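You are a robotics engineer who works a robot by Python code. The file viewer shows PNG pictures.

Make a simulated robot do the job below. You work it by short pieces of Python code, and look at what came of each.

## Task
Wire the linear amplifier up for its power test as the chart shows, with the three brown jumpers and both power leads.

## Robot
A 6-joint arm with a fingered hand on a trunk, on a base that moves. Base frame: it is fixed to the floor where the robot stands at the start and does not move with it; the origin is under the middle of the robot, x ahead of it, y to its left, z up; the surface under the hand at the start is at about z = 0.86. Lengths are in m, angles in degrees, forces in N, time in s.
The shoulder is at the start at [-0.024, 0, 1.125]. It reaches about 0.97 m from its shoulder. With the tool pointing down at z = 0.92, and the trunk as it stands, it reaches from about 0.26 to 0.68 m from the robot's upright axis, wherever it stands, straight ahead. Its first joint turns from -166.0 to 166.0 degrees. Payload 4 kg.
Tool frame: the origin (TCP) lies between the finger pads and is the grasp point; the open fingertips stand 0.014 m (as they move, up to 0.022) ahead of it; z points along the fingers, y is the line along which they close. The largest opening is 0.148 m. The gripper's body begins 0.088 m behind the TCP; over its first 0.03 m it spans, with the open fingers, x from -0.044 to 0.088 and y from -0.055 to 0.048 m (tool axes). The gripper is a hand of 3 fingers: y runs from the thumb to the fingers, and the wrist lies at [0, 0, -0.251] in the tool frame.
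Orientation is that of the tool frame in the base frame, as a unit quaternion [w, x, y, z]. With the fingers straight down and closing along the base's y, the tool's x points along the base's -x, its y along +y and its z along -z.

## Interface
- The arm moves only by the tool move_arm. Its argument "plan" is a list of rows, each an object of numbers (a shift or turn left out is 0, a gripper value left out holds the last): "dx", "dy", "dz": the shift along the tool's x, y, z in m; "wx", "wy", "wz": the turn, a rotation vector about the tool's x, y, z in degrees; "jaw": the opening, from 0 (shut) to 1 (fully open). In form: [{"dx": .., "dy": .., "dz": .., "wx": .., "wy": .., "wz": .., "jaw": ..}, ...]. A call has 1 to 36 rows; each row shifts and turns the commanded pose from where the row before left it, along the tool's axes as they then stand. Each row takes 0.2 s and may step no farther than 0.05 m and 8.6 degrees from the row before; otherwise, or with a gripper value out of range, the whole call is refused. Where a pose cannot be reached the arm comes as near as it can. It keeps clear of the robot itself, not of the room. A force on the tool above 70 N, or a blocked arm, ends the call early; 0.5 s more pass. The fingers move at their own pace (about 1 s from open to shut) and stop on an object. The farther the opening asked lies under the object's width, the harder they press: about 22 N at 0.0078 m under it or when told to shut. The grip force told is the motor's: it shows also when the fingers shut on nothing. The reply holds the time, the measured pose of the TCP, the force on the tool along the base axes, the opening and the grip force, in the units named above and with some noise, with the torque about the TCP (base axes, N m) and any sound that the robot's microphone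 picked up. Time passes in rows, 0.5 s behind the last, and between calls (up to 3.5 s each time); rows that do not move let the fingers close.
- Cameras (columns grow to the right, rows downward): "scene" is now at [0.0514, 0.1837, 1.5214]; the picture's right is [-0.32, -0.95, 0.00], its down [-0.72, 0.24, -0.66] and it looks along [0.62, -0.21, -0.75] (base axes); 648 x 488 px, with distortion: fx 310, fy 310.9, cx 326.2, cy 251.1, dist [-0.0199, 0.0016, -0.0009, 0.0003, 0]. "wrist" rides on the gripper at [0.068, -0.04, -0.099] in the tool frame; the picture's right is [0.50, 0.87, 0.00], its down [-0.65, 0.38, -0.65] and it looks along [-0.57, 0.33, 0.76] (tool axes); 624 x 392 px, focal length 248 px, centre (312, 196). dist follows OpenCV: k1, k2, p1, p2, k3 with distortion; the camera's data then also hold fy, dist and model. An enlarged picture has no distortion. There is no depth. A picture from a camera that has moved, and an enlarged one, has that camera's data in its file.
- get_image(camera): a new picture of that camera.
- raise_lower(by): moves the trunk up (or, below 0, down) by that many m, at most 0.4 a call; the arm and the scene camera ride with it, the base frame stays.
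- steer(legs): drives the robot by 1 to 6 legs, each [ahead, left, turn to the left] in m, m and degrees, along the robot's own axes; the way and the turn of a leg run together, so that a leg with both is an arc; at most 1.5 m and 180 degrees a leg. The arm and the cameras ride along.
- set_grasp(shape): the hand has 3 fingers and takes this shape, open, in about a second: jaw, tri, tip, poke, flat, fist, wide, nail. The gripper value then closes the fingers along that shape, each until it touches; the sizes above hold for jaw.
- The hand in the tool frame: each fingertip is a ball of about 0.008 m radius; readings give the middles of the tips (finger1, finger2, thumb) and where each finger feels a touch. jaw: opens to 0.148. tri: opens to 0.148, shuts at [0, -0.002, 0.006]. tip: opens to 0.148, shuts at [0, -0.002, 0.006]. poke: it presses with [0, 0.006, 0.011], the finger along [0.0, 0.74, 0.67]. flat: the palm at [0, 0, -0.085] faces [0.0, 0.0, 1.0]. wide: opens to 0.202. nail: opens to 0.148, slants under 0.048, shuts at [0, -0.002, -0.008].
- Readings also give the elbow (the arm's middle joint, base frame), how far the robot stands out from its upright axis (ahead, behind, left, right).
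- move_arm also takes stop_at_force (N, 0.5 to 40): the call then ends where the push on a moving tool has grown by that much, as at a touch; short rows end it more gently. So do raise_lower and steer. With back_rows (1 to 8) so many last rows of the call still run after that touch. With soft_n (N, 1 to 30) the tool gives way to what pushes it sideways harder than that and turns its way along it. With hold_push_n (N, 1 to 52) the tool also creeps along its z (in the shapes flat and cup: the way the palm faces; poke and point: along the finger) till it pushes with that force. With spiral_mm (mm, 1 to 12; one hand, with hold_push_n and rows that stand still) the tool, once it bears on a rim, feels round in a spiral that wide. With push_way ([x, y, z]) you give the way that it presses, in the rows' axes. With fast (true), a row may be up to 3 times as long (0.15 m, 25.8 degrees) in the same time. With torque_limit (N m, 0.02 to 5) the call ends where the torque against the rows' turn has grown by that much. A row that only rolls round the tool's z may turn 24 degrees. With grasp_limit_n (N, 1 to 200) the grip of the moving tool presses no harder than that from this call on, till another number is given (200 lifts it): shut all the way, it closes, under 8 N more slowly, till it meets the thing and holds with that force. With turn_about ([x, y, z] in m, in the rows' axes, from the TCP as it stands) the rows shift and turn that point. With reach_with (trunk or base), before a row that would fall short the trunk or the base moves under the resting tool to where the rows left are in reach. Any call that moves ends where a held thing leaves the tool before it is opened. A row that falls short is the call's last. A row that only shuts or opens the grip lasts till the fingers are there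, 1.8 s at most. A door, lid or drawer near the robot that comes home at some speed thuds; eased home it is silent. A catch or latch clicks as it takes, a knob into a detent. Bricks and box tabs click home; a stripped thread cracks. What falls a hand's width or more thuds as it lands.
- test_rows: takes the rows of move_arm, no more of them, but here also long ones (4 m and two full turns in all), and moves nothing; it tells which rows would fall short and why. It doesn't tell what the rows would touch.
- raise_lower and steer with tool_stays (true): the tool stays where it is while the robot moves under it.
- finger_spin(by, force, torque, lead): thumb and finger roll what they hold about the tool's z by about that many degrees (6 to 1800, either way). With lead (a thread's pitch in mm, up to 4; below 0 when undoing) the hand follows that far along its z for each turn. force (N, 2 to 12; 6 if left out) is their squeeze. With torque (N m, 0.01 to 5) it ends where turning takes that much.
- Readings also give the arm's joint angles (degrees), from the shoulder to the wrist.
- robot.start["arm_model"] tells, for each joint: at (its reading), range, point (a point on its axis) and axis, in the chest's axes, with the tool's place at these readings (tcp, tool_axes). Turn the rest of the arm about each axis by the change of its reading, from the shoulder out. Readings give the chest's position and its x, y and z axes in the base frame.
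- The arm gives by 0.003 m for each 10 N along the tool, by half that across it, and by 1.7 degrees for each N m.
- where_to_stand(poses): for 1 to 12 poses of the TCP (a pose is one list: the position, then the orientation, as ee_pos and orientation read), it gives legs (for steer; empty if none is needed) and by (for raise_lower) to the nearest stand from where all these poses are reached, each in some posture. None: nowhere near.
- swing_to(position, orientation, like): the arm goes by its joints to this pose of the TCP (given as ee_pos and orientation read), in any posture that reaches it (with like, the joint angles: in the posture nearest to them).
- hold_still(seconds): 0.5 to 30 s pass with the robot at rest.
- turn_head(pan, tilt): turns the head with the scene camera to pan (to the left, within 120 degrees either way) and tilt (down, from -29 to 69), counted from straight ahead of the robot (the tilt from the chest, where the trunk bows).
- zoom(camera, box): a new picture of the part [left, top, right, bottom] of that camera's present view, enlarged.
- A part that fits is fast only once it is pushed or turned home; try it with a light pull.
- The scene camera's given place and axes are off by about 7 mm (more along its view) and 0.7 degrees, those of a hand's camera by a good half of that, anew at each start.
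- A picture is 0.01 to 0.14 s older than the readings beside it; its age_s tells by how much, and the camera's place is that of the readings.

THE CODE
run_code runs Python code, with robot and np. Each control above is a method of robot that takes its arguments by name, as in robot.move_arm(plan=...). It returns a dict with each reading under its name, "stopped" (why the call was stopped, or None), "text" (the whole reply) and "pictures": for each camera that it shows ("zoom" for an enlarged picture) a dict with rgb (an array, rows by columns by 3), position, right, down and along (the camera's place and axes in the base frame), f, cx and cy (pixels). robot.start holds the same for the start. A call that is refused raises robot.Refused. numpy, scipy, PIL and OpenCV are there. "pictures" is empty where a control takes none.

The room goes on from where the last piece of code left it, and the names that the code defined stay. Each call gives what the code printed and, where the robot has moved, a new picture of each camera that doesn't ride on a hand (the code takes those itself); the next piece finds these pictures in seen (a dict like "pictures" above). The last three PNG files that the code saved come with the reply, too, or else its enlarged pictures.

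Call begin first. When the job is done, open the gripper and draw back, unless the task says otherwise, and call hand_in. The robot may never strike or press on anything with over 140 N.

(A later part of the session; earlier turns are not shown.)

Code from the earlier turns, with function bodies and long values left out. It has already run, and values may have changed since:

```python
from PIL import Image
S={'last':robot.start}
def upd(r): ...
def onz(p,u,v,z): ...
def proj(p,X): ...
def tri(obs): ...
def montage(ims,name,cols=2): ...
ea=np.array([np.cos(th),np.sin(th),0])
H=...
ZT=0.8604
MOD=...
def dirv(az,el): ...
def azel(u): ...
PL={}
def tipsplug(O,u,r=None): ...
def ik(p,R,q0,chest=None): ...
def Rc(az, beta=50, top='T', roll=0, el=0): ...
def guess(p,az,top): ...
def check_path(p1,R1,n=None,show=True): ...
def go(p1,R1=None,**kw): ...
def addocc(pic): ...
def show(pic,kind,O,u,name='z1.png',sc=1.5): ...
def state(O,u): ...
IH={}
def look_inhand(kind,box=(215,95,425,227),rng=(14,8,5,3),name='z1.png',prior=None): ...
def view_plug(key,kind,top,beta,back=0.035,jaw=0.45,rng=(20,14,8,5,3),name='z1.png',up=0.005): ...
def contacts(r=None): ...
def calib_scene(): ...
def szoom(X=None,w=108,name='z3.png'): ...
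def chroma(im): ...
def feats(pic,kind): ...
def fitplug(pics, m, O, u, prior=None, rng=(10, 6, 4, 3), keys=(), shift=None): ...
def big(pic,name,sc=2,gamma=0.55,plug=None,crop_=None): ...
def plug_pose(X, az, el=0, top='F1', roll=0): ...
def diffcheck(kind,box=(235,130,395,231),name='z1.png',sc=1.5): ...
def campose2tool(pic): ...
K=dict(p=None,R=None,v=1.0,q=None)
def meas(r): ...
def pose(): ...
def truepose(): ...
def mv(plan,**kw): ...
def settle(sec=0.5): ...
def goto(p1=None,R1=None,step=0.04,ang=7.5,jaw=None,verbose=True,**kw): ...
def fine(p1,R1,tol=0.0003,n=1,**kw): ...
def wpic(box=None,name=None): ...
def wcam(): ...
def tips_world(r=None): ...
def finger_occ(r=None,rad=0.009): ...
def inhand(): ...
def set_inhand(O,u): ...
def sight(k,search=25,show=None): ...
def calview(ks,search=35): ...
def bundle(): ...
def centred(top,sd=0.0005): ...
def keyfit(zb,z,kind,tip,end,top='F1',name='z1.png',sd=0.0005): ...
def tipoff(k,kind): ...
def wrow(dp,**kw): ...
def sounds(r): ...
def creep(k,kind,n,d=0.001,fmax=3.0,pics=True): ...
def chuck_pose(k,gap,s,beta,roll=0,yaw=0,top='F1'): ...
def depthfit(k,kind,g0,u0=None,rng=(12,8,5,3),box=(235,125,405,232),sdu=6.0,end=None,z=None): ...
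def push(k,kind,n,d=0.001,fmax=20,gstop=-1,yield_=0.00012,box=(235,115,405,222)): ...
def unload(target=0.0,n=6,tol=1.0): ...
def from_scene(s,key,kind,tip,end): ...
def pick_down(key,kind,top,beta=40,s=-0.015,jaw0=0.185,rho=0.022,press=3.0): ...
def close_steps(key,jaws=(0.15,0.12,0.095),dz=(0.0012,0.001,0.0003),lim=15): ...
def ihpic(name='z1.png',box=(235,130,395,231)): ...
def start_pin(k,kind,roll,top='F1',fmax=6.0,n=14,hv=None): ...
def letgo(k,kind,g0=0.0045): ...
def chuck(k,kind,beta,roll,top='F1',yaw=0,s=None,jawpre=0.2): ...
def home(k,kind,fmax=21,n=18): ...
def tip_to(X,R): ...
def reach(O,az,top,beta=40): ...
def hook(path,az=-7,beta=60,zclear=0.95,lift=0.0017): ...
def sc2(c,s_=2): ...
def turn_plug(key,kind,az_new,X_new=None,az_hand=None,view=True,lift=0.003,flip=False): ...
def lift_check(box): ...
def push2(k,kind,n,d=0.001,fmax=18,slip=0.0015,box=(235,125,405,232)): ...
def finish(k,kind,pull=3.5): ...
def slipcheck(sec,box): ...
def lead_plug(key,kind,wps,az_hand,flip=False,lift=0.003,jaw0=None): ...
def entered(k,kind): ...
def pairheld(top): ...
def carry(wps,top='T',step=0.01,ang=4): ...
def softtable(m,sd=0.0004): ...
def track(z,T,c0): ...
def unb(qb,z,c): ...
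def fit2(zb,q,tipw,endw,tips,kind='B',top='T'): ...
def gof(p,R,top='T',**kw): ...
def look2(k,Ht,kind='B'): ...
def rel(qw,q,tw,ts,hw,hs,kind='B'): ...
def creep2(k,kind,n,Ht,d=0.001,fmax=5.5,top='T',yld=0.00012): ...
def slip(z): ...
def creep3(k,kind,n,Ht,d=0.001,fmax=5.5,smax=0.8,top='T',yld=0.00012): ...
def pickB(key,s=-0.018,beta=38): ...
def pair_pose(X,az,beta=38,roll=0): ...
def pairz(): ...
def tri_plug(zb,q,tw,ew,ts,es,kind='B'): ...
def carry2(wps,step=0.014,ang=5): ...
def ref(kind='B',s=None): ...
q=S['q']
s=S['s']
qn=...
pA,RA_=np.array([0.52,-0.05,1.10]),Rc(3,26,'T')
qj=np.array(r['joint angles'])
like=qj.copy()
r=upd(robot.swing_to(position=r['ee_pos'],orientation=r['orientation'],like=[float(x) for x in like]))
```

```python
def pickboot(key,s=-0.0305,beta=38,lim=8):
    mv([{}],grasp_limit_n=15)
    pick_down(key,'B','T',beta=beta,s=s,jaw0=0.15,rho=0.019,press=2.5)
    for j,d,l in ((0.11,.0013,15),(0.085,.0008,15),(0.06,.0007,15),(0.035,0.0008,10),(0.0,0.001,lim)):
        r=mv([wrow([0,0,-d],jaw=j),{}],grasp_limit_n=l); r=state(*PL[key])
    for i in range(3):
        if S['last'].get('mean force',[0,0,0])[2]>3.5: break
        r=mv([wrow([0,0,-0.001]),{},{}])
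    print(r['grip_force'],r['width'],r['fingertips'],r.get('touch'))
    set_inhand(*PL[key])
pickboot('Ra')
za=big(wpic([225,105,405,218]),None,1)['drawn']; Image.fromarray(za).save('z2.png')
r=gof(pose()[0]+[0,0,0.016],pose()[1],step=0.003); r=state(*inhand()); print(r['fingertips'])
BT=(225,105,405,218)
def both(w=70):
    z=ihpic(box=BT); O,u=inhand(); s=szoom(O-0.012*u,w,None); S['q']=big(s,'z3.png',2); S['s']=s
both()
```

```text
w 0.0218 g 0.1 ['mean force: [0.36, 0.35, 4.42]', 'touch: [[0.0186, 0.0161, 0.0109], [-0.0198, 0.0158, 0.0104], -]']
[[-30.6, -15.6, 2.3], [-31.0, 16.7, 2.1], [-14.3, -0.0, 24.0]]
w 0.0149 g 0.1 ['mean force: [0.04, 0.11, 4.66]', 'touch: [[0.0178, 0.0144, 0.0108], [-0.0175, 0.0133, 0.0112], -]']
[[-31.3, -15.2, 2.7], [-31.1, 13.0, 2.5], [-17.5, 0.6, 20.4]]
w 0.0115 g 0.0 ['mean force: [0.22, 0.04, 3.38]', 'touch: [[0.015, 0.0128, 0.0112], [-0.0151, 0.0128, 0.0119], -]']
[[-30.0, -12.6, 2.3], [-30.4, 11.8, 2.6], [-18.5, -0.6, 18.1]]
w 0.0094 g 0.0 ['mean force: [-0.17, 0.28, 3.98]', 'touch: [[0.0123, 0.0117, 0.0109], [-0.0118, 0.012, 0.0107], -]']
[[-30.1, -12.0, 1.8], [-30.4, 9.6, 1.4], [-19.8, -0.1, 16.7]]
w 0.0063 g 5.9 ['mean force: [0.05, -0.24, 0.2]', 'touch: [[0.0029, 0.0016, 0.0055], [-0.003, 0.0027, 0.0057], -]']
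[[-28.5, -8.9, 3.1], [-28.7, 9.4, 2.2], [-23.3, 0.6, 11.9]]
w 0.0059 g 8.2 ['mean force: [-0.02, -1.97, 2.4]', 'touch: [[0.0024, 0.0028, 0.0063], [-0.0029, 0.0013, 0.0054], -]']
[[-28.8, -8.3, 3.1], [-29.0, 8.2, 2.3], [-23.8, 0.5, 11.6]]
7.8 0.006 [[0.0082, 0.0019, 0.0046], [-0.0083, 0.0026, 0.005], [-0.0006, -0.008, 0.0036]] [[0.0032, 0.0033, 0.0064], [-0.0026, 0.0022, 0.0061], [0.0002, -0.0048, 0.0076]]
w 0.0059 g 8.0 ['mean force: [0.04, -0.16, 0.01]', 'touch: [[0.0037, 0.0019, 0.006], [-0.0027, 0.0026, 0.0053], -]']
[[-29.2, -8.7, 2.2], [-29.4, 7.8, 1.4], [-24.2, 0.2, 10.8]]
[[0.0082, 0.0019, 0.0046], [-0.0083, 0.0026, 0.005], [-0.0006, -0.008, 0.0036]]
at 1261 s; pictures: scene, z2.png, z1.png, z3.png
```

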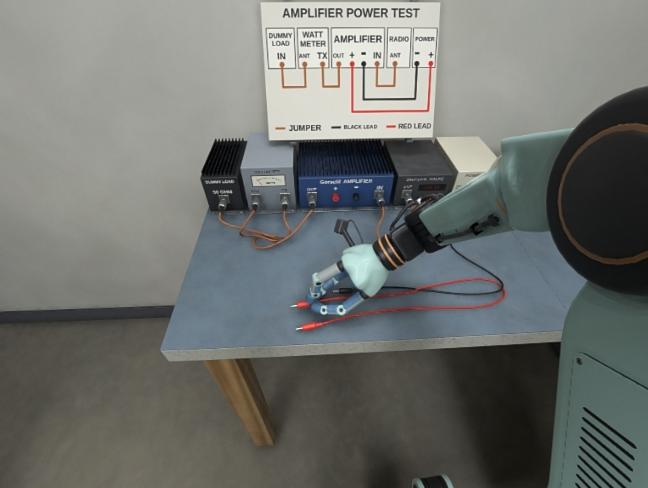

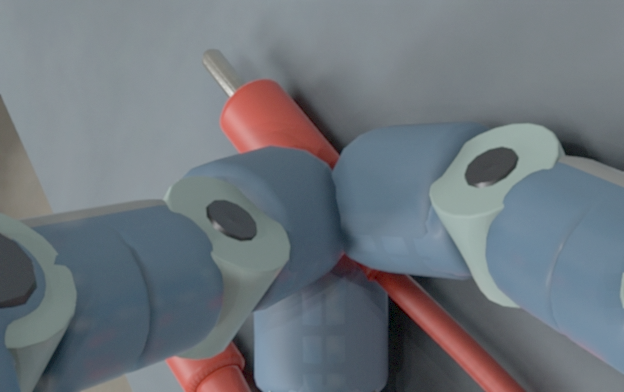

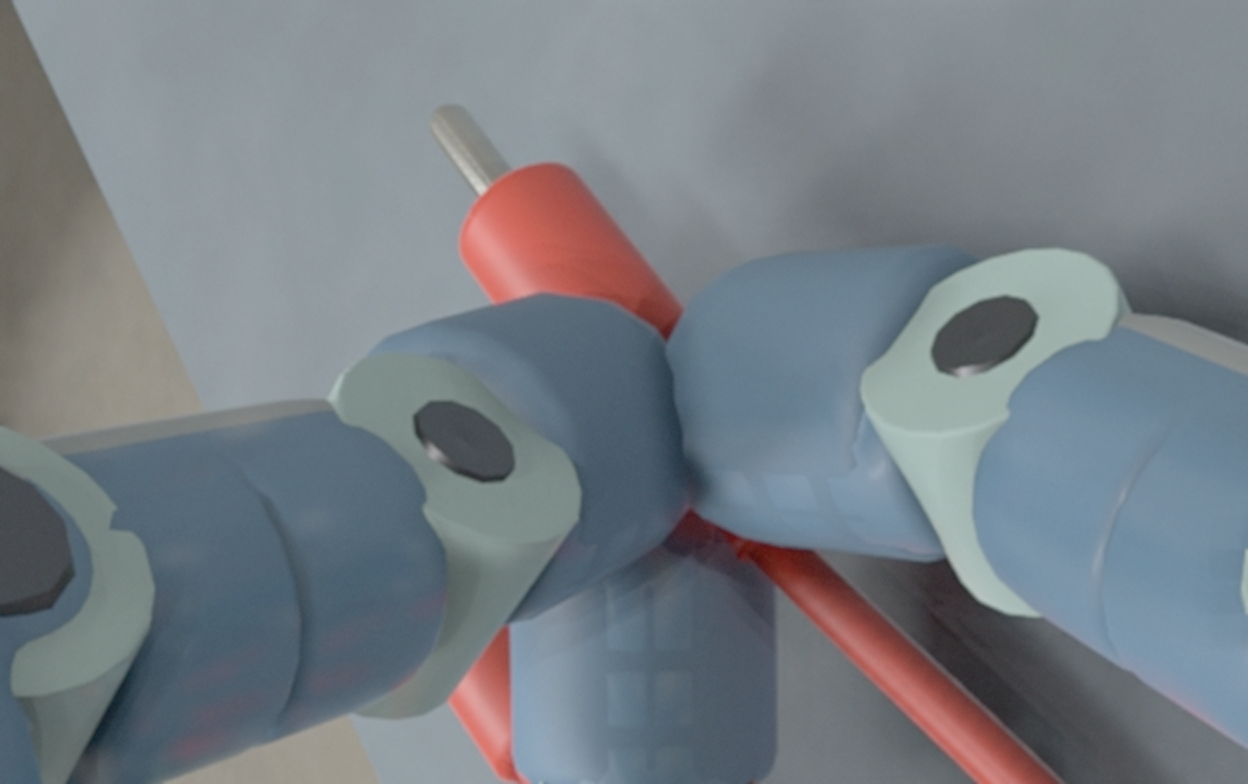

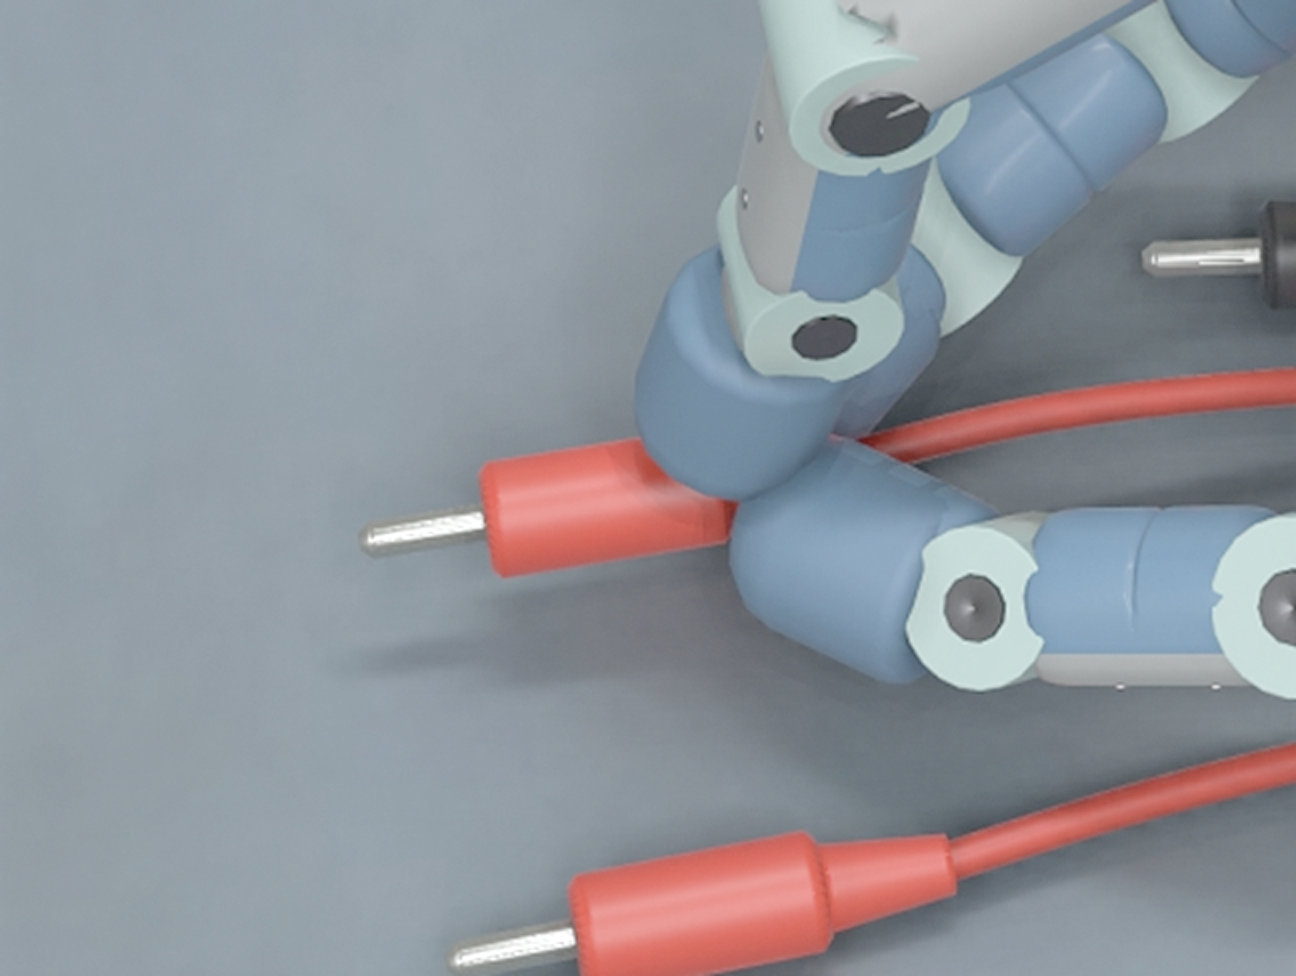

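```python
def fitboth(tw,ts,ew=None,es=None,kind='B',scene=True):
    m=MOD[kind]; O0,u0=inhand(); z=S['z']; s=addocc(dict(S['s']))
    ks=[(0,m['pin']-m['pr'])+unb(S['zb'],z,tw),(1,m['pin']-m['pr'])+unb(S['q'],s,ts)]
    if ew: ks.append((0,-m['L']-m['bl'])+unb(S['zb'],z,ew))
    if es: ks.append((1,-m['L']-m['bl'])+unb(S['q'],s,es))
    O,u,e=fitplug([z,s],m,O0,u0,centred('T',0.0006),rng=(8,5,3),keys=ks,shift=[0.01,2.0]); set_inhand(O,u)
    print('in hand',np.round(IH['O']*1000,1),np.round(IH['u'],3),'beta',round(np.degrees(np.arctan2(-IH['u'][1],IH['u'][2])),1),'azel',np.round(azel(u),1),'e',round(e,2),'shift',np.round(S['shift'][1],1),tipsplug(O,u).tolist())
    montage([big(z,None,1,plug=(kind,O,u))['drawn'],big(s,None,1,plug=(kind,O,u))['drawn']],'m1.png')
fitboth((449,121),(376,540))
def watch(n=3,sec=1.0):
    z0=wpic(list(BT)); g0=np.log(z0['rgb'].astype(np.float32).sum(2)+30); O,u=inhand(); c=proj(z0,O); x,y=int(c[0]),int(c[1]); T=g0[max(0,y-40):y+25,x-35:x+35]
    for i in range(n):
        r=settle(sec); print(track(wpic(list(BT)),T,(x-35,max(0,y-40))),r['grip_force'],r['width'],r['fingertips'],[t is not None for t in r.get('touch',[])])
watch()
```

```text
in hand [ -1.  -14.1  34.4] [ 0.011 -0.605  0.796] beta 37.3 azel [90.6 -0.6] e 0.36 shift [-2.2 -6.6] [[-33.3, -9.6, 5.3], [-33.6, 6.9, 4.5], [-28.2, -0.7, 13.8]]
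(array([0, 0]), 0.9984822869300842) 7.8 0.0059 [[0.0082, 0.0019, 0.0046], [-0.0083, 0.0026, 0.005], [-0.0006, -0.008, 0.0036]] [True, True, False]
(array([0, 0]), 0.9981821775436401) 7.7 0.0059 [[0.0082, 0.0019, 0.0046], [-0.0083, 0.0026, 0.005], [-0.0006, -0.008, 0.0036]] [True, True, False]
(array([0, 0]), 0.998377799987793) 8.0 0.0059 [[0.0082, 0.0019, 0.0046], [-0.0083, 0.0026, 0.005], [-0.0006, -0.008, 0.0036]] [True, True, False]
at 1264 s; pictures: scene, m1.png
```

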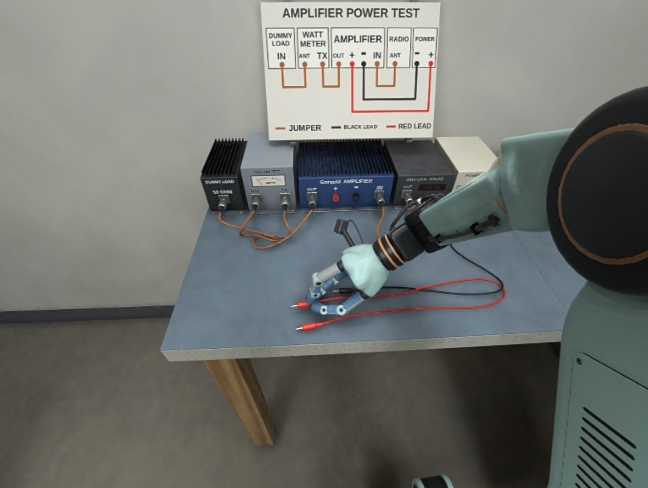

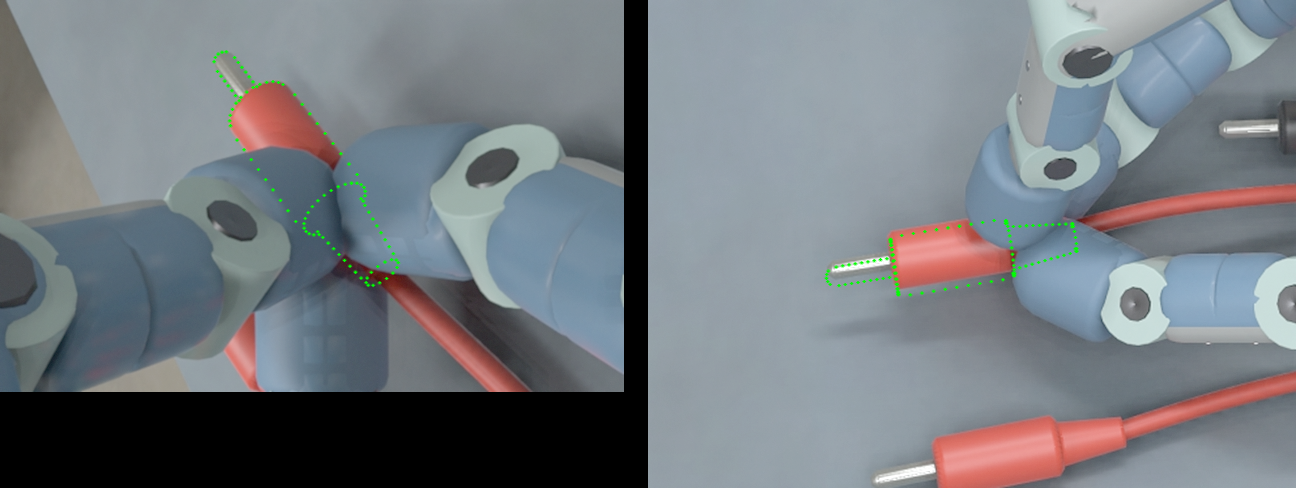

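```python
def fitboth(tw,ts,ew=None,es=None,kind='B',sh=0.3):
    m=MOD[kind]; O0,u0=inhand(); z=S['z']; s=addocc(dict(S['s']))
    ks=[(0,m['pin']-m['pr'])+unb(S['zb'],z,tw),(1,m['pin']-m['pr'])+unb(S['q'],s,ts)]*3
    if ew: ks+=[(0,-m['L']-m['bl'])+unb(S['zb'],z,ew)]*2
    if es: ks+=[(1,-m['L']-m['bl'])+unb(S['q'],s,es)]*2
    O,u,e=fitplug([z,s],m,O0,u0,centred('T',0.0005),rng=(8,5,3),keys=ks,shift=[0.01,sh]); set_inhand(O,u)
    print('in hand',np.round(IH['O']*1000,1),np.round(IH['u'],3),'beta',round(np.degrees(np.arctan2(-IH['u'][1],IH['u'][2])),1),'azel',np.round(azel(u),1),'e',round(e,2),'shift',np.round(S['shift'][1],1),tipsplug(O,u).tolist())
    montage([big(z,None,1,plug=(kind,O,u))['drawn'],big(s,None,1,plug=(kind,O,u))['drawn']],'m1.png')
fitboth((449,121),(376,540))
PM_=np.array([0,0.0023,0.0048])
XA=np.array([0.3913,0.099,0]); aza=96
gof(*pair_pose([0.421,0.148,ZT+0.026],91),step=0.005)
gof(*pair_pose(XA+[0,0,ZT+0.026],aza),step=0.01); settle(); settle()
gof(*pair_pose(XA+[0,0,ZT+0.0165],aza),step=0.004); r=settle(); print(pairz(),r['grip_force'],r['fingertips'],r.get('touch'),r['mean force'])
both()
```

```text
in hand [ -0.3 -14.4  33.2] [ 0.016 -0.604  0.796] beta 37.2 azel [90.3 -0.6] e 0.61 shift [-3.6 -0.2] [[-32.5, -9.0, 4.3], [-32.8, 7.5, 3.5], [-27.4, -0.1, 12.8]]
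16.3 7.7 [[0.0082, 0.0019, 0.0046], [-0.0084, 0.0029, 0.0051], [-0.0006, -0.008, 0.0036]] [[0.0034, 0.0021, 0.0053], [-0.0027, 0.0021, 0.0058], None] [-0.21, -0.19, -0.31]
at 1269 s; pictures: scene, m1.png, z1.png, z3.png
```

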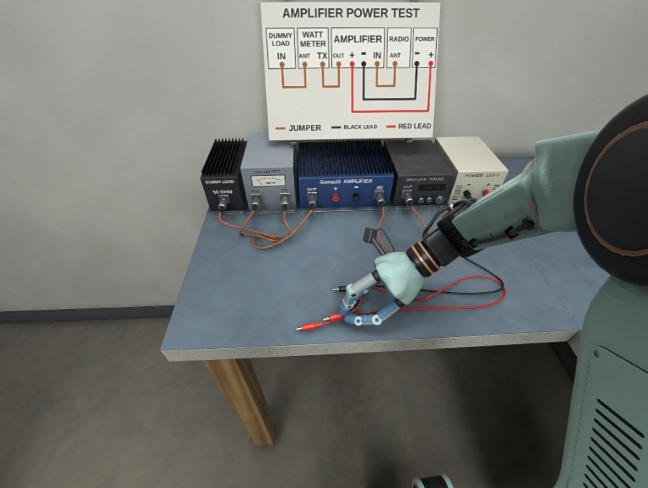

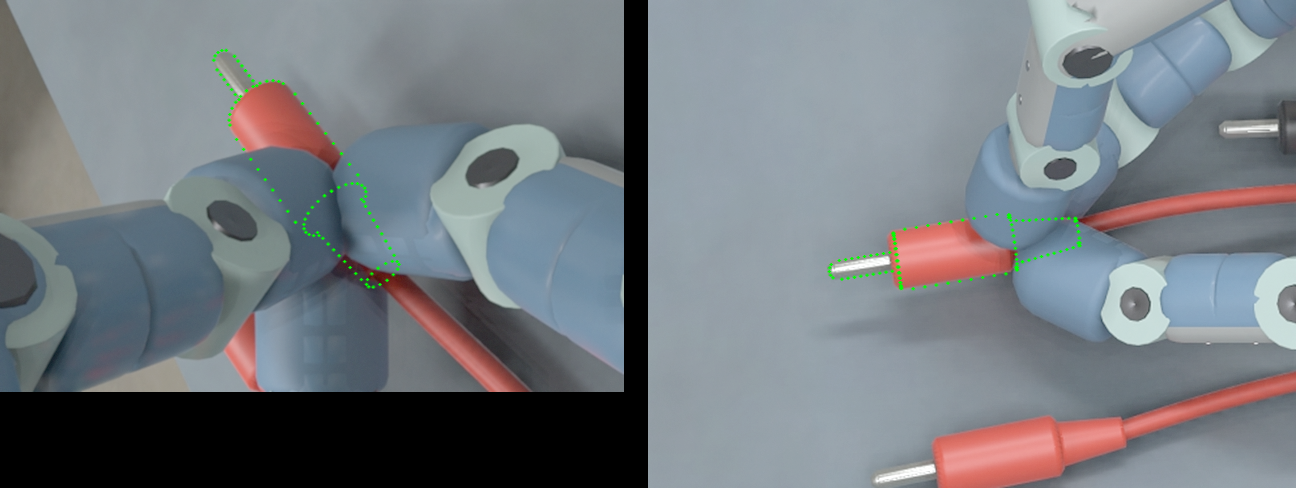

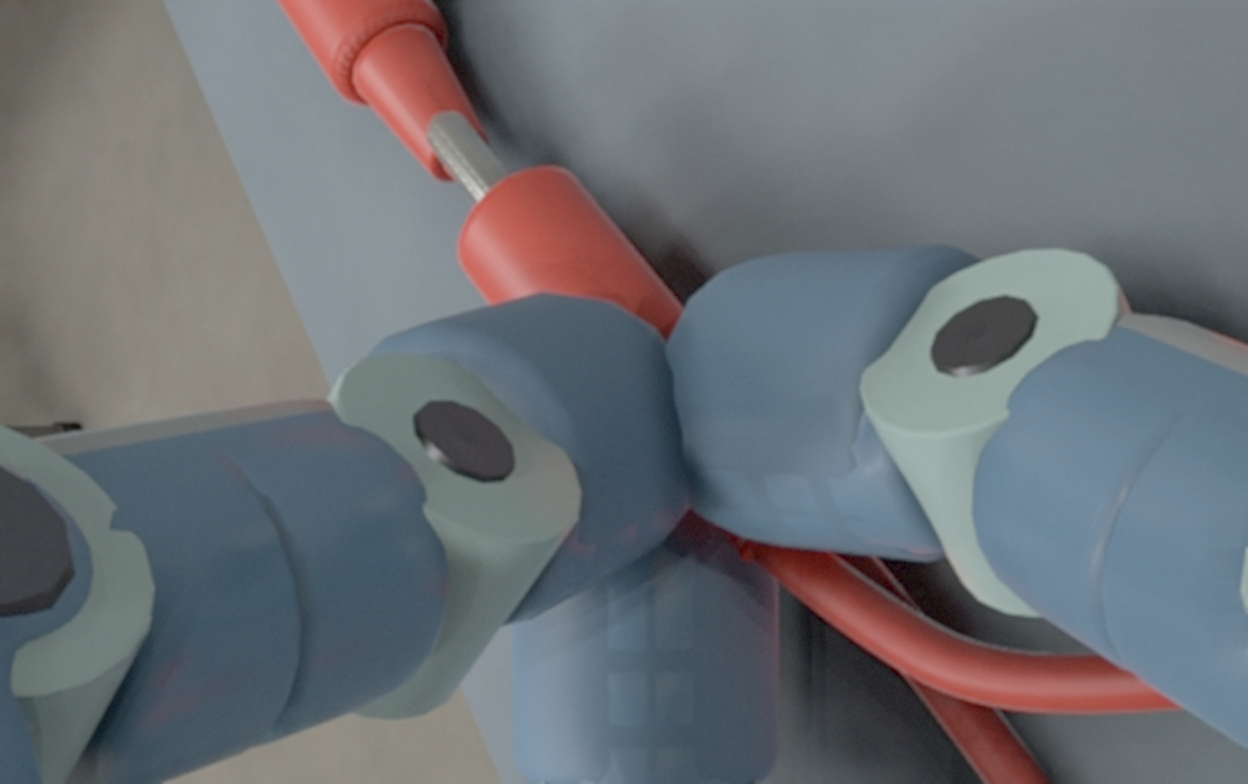

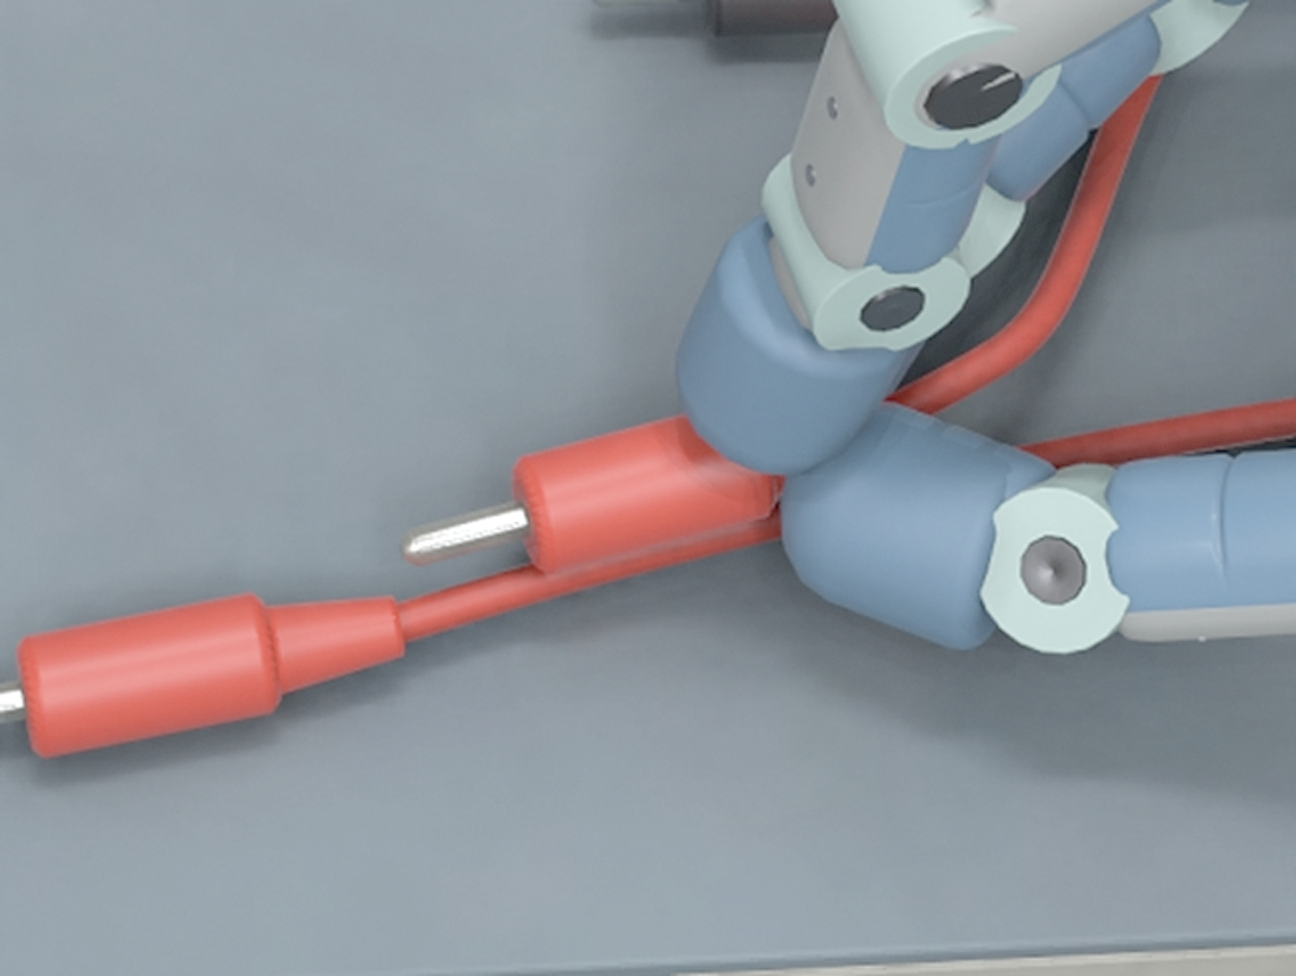

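```python
def rep(r,tag=''):
    print(tag,pairz(),'g',r['grip_force'],'w',r['width'],'F',r.get('mean force'),(np.array(r['fingertips'])*1000).round(1).tolist(),[None if t is None else (np.array(t)*1000).round(1).tolist() for t in r.get('touch',[])],r['stopped'] or '')
def down_to(F,n=8,d=0.001):
    for i in range(n):
        r=mv([wrow([0,0,-d]),{},{}])
        if r['stopped']: r=settle()
        rep(r)
        if r['mean force'][2]>F: return True
    return False
pic=lambda: big(wpic(list(BT)),None,1)['drawn']
ims=[]
down_to(1.2); ims.append(pic())
r=mv([{'jaw':0.062},{},{}],grasp_limit_n=15); r=settle(); rep(r,'open'); ims.append(pic())
if r['mean force'][2]<2.5: down_to(2.5,n=5)
ims.append(pic())
montage(ims,'m1.png'); both()
```

```text
15.3 g 8.0 w 0.0059 F [-0.43, 0.13, -0.08] [[8.2, 1.9, 4.6], [-8.4, 2.9, 5.1], [-0.6, -8.0, 3.6]] [[3.2, 1.2, 5.5], [-3.8, 1.7, 5.8], None] 
 14.3 g 7.7 w 0.0059 F [-0.2, 0.33, -0.13] [[8.2, 1.9, 4.6], [-8.4, 2.9, 5.1], [-0.6, -8.0, 3.6]] [[3.1, 2.0, 6.2], [-3.4, 2.0, 6.3], None] 
 13.3 g 7.9 w 0.0059 F [0.04, 0.17, -0.24] [[8.2, 1.9, 4.6], [-8.4, 2.9, 5.1], [-0.6, -8.0, 3.6]] [[3.5, 1.3, 5.4], [-2.6, 1.7, 6.0], None] 
 12.9 g 8.3 w 0.0059 F [-0.2, -0.04, 0.18] [[8.2, 1.9, 4.6], [-7.5, 1.6, 4.9], [-0.6, -8.0, 3.6]] [[3.4, 1.9, 5.6], [-2.6, 1.8, 6.0], None] 
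 11.9 g 7.9 w 0.0059 F [0.5, -0.06, 0.6] [[8.2, 1.9, 4.6], [-7.5, 1.6, 4.9], [-0.6, -8.0, 3.6]] [[3.9, 2.3, 6.0], [-2.7, 1.9, 6.2], None] 
 12.0 g 8.1 w 0.0059 F [1.42, -0.24, 2.08] [[8.2, 1.9, 4.6], [-7.5, 1.6, 4.9], [-0.6, -8.0, 3.6]] [[2.7, 2.5, 5.7], [-3.2, 2.0, 5.7], None] 
open 7.4 g 0.0 w 0.0088 F [0.28, 0.29, 3.8] [[11.3, 6.0, 6.1], [-10.7, 6.3, 5.7], [-0.5, -11.9, 5.2]] [[12.0, 12.1, 11.4], [-11.9, 12.1, 11.3], None]
at 1275 s; pictures: scene, m1.png, z1.png, z3.png
```

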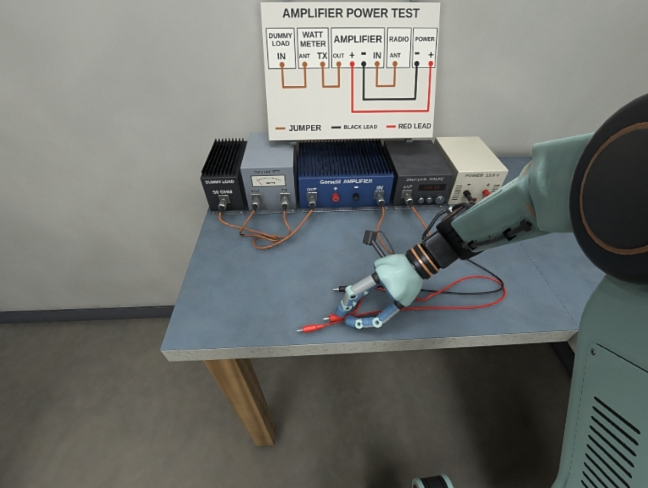

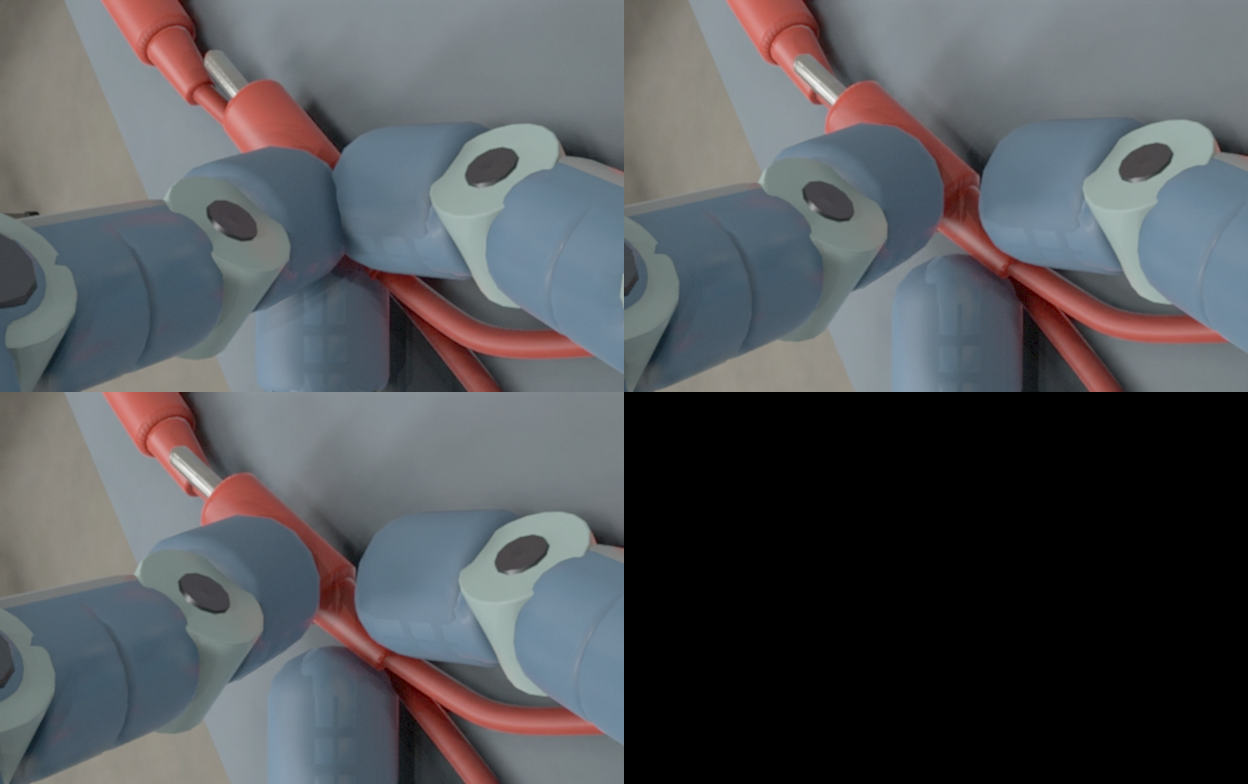

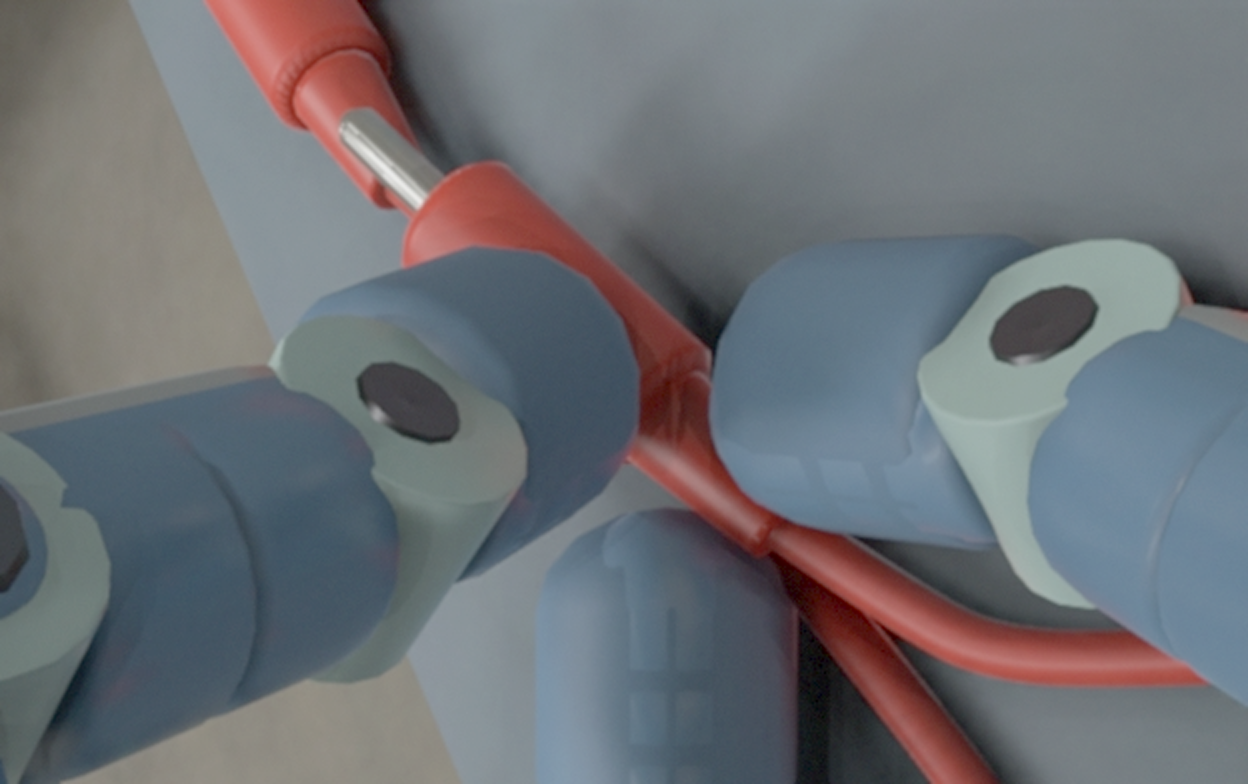

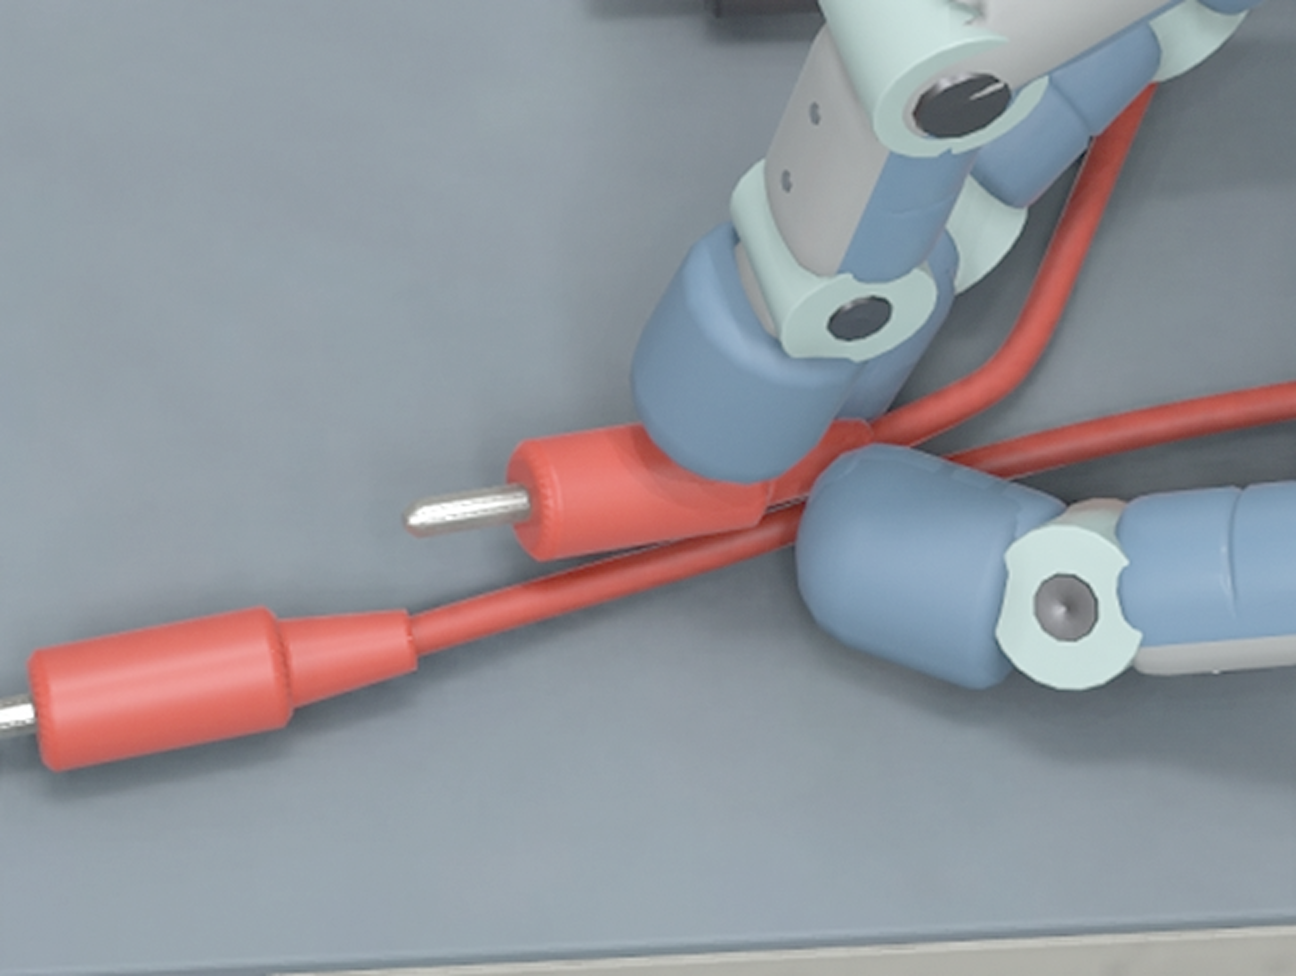

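```python
O,u=tri_plug(S['zb'],S['q'],(360,128),(768,538),(421,519),(876,438)); PL['Ra']=(O,u)
sp=tipsplug(O,u)[:2,0].mean(); fw=np.clip((-30.3-sp)/1000,-0.002,0.004); print(fw)
uh=dirv(aza,0)
r=mv([wrow(fw*uh+[0,0,0.001]),wrow([0,0,-0.001]),{}]); rep(r,'fw')
for j,d,l in ((0.038,0.0008,10),(0.0,0.0008,8)):
    r=mv([wrow([0,0,-d],jaw=j),{},{}],grasp_limit_n=l); rep(r,'close')
set_inhand(O,u); Image.fromarray(pic()).save('z2.png')
r=gof(pose()[0]+[0,0,0.022],pose()[1],step=0.003); r=settle(); rep(r,'lifted')
both()
```

```text
L 49.9 miss [0. 0. 0. 0.] O [0.3864 0.1318 0.8737] azel [97.5  9.9] axis height at s=0,10,18,24,37: [np.float64(13.3), np.float64(11.6), np.float64(10.2), np.float64(9.1), np.float64(6.9)]
[[-34.9, -11.9, 0.0], [-34.7, 10.1, 0.1], [-21.9, -0.4, 12.7]]
0.004
fw 8.6 g 0.0 w 0.0086 F None [[10.8, 7.2, 5.7], [-11.1, 5.2, 5.9], [-0.5, -11.9, 5.2]] [[13.2, 12.9, 10.7], [-14.4, 12.5, 12.1], None] 
close 8.6 g 4.5 w 0.007 F [0.72, -0.62, 1.49] [[10.4, 4.1, 4.8], [-8.9, 2.9, 5.1], [0.6, -6.9, 4.1]] [[3.6, 3.4, 5.8], [-3.4, 2.8, 5.9], [0.1, -5.9, 11.3]] 
close 9.9 g 8.4 w 0.0044 F [0.57, -0.08, 2.46] [[9.1, 3.3, 5.1], [-7.7, 1.8, 5.2], [0.1, -6.9, 5.7]] [[3.5, 2.5, 7.3], [-3.9, 3.3, 5.9], [1.1, -7.2, 12.8]] 
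lifted 30.3 g 6.1 w 0.0028 F [0.51, -0.03, -0.43] [[9.1, 3.3, 5.1], [-7.7, 1.8, 5.2], [-0.2, -5.3, 3.7]] [[2.7, 3.2, 7.1], [-3.1, 4.7, 7.2], [-0.1, 0.1, 8.1]]
at 1282 s; pictures: scene, z2.png, z1.png, z3.png
```

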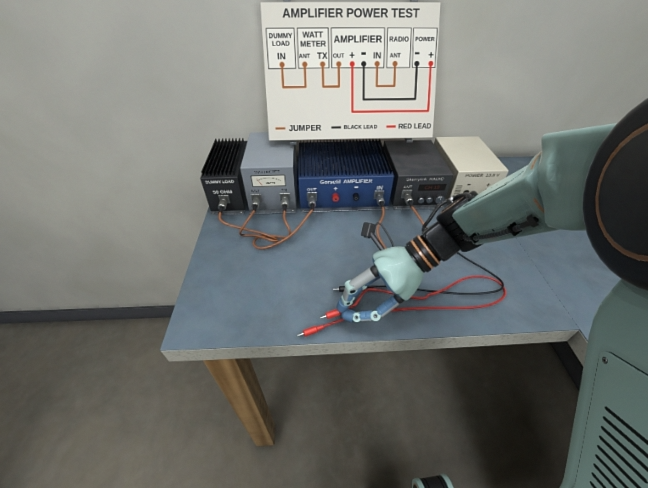

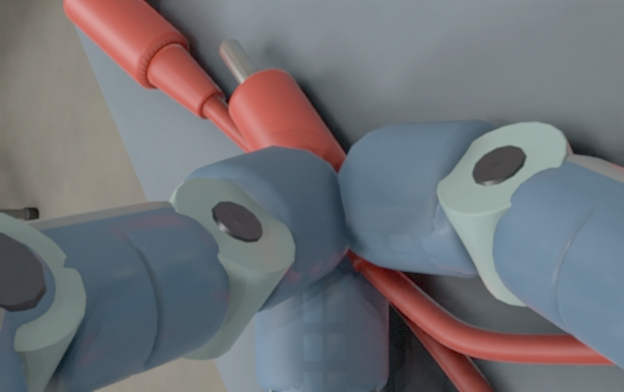

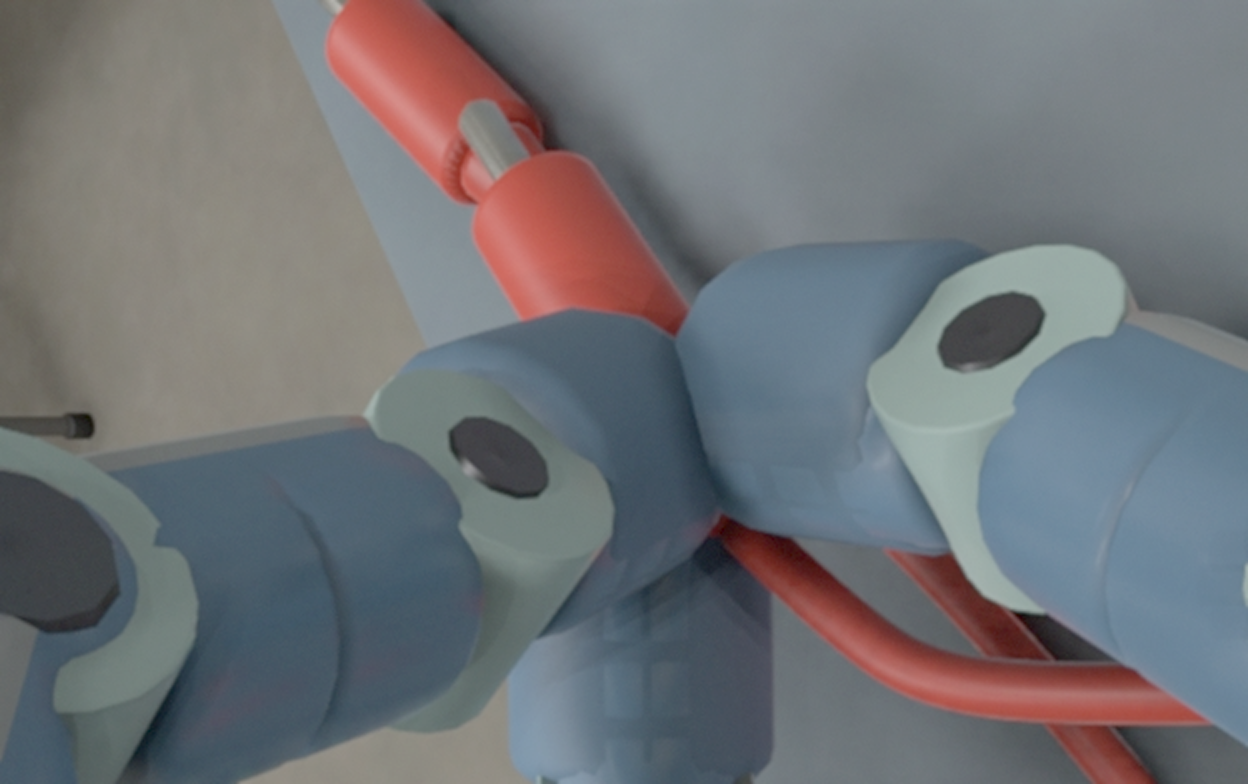

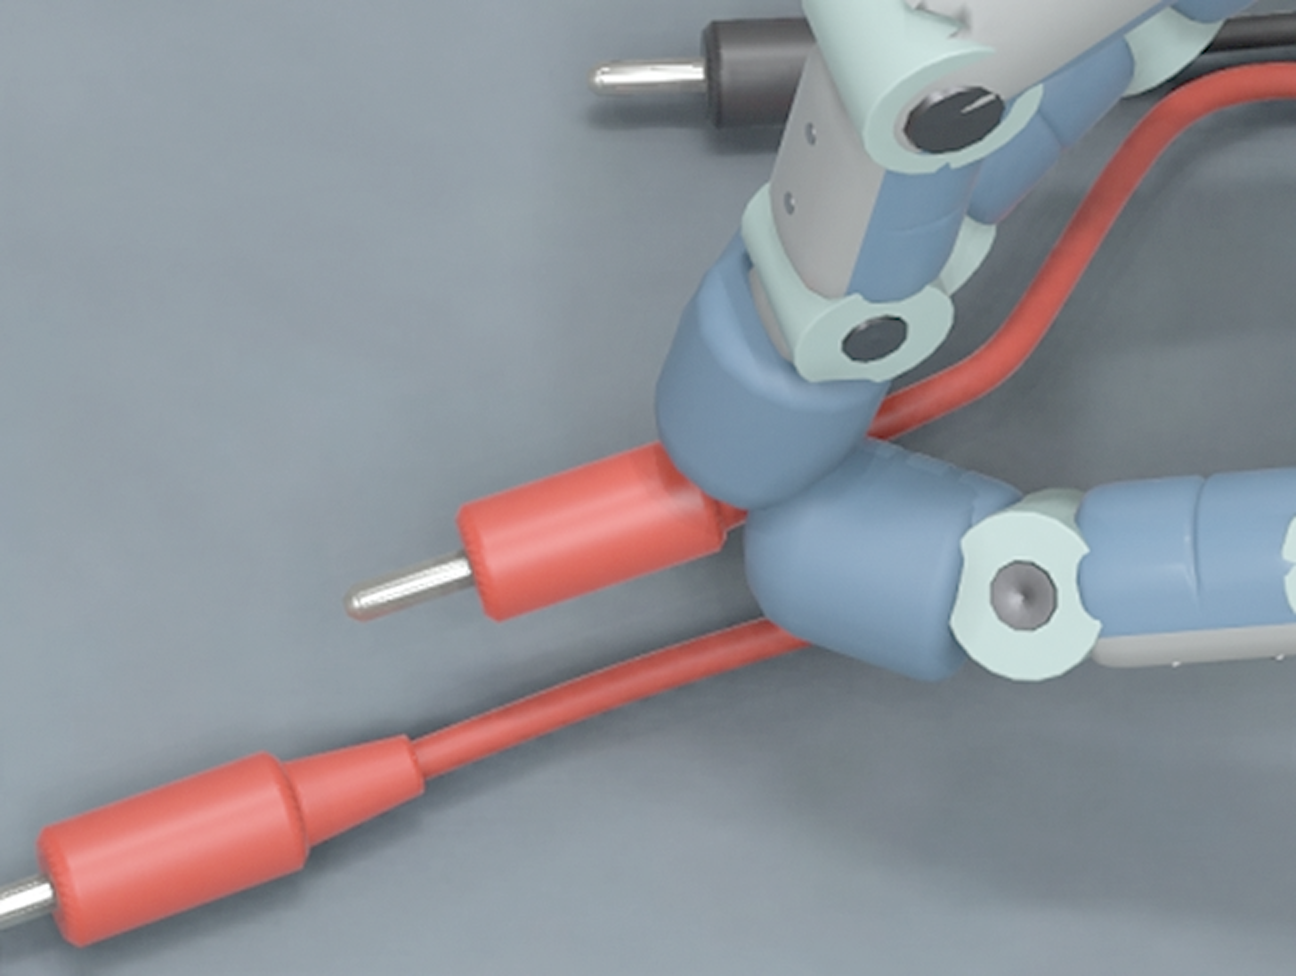

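```python
T_,e=tri([(S['zb'],481,120),(S['q'],361,603)]); p,R=truepose(); Cb=p+R@np.array([0.0005,0.003,0.0068]); u=T_-Cb; u/=np.linalg.norm(u); set_inhand(T_-0.0121*u,u); print(e)
fitboth((481,120),(361,603)); watch(3)
```

```text
[8.503657666300037e-05, 8.503657666294693e-05]
in hand [ -0.5 -12.8  36.9] [ 0.003 -0.495  0.869] beta 29.7 azel [96.  -8.4] e 0.34 shift [-1.4 -0.1] [[-35.6, -9.7, 1.8], [-34.8, 7.1, 3.1], [-32.6, -0.4, 10.0]]
(array([0, 0]), 0.9985967874526978) 5.7 0.0028 [[0.0091, 0.0033, 0.0051], [-0.0077, 0.0018, 0.0052], [-0.0002, -0.0053, 0.0037]] [True, True, True]
(array([0, 0]), 0.9982724189758301) 5.7 0.0028 [[0.0091, 0.0033, 0.0051], [-0.0077, 0.0018, 0.0052], [-0.0002, -0.0053, 0.0037]] [True, True, True]
(array([0, 0]), 0.9976927042007446) 5.8 0.0028 [[0.0091, 0.0033, 0.0051], [-0.0077, 0.0018, 0.0052], [-0.0002, -0.0053, 0.0037]] [True, True, True]
at 1285 s; pictures: scene, m1.png
```

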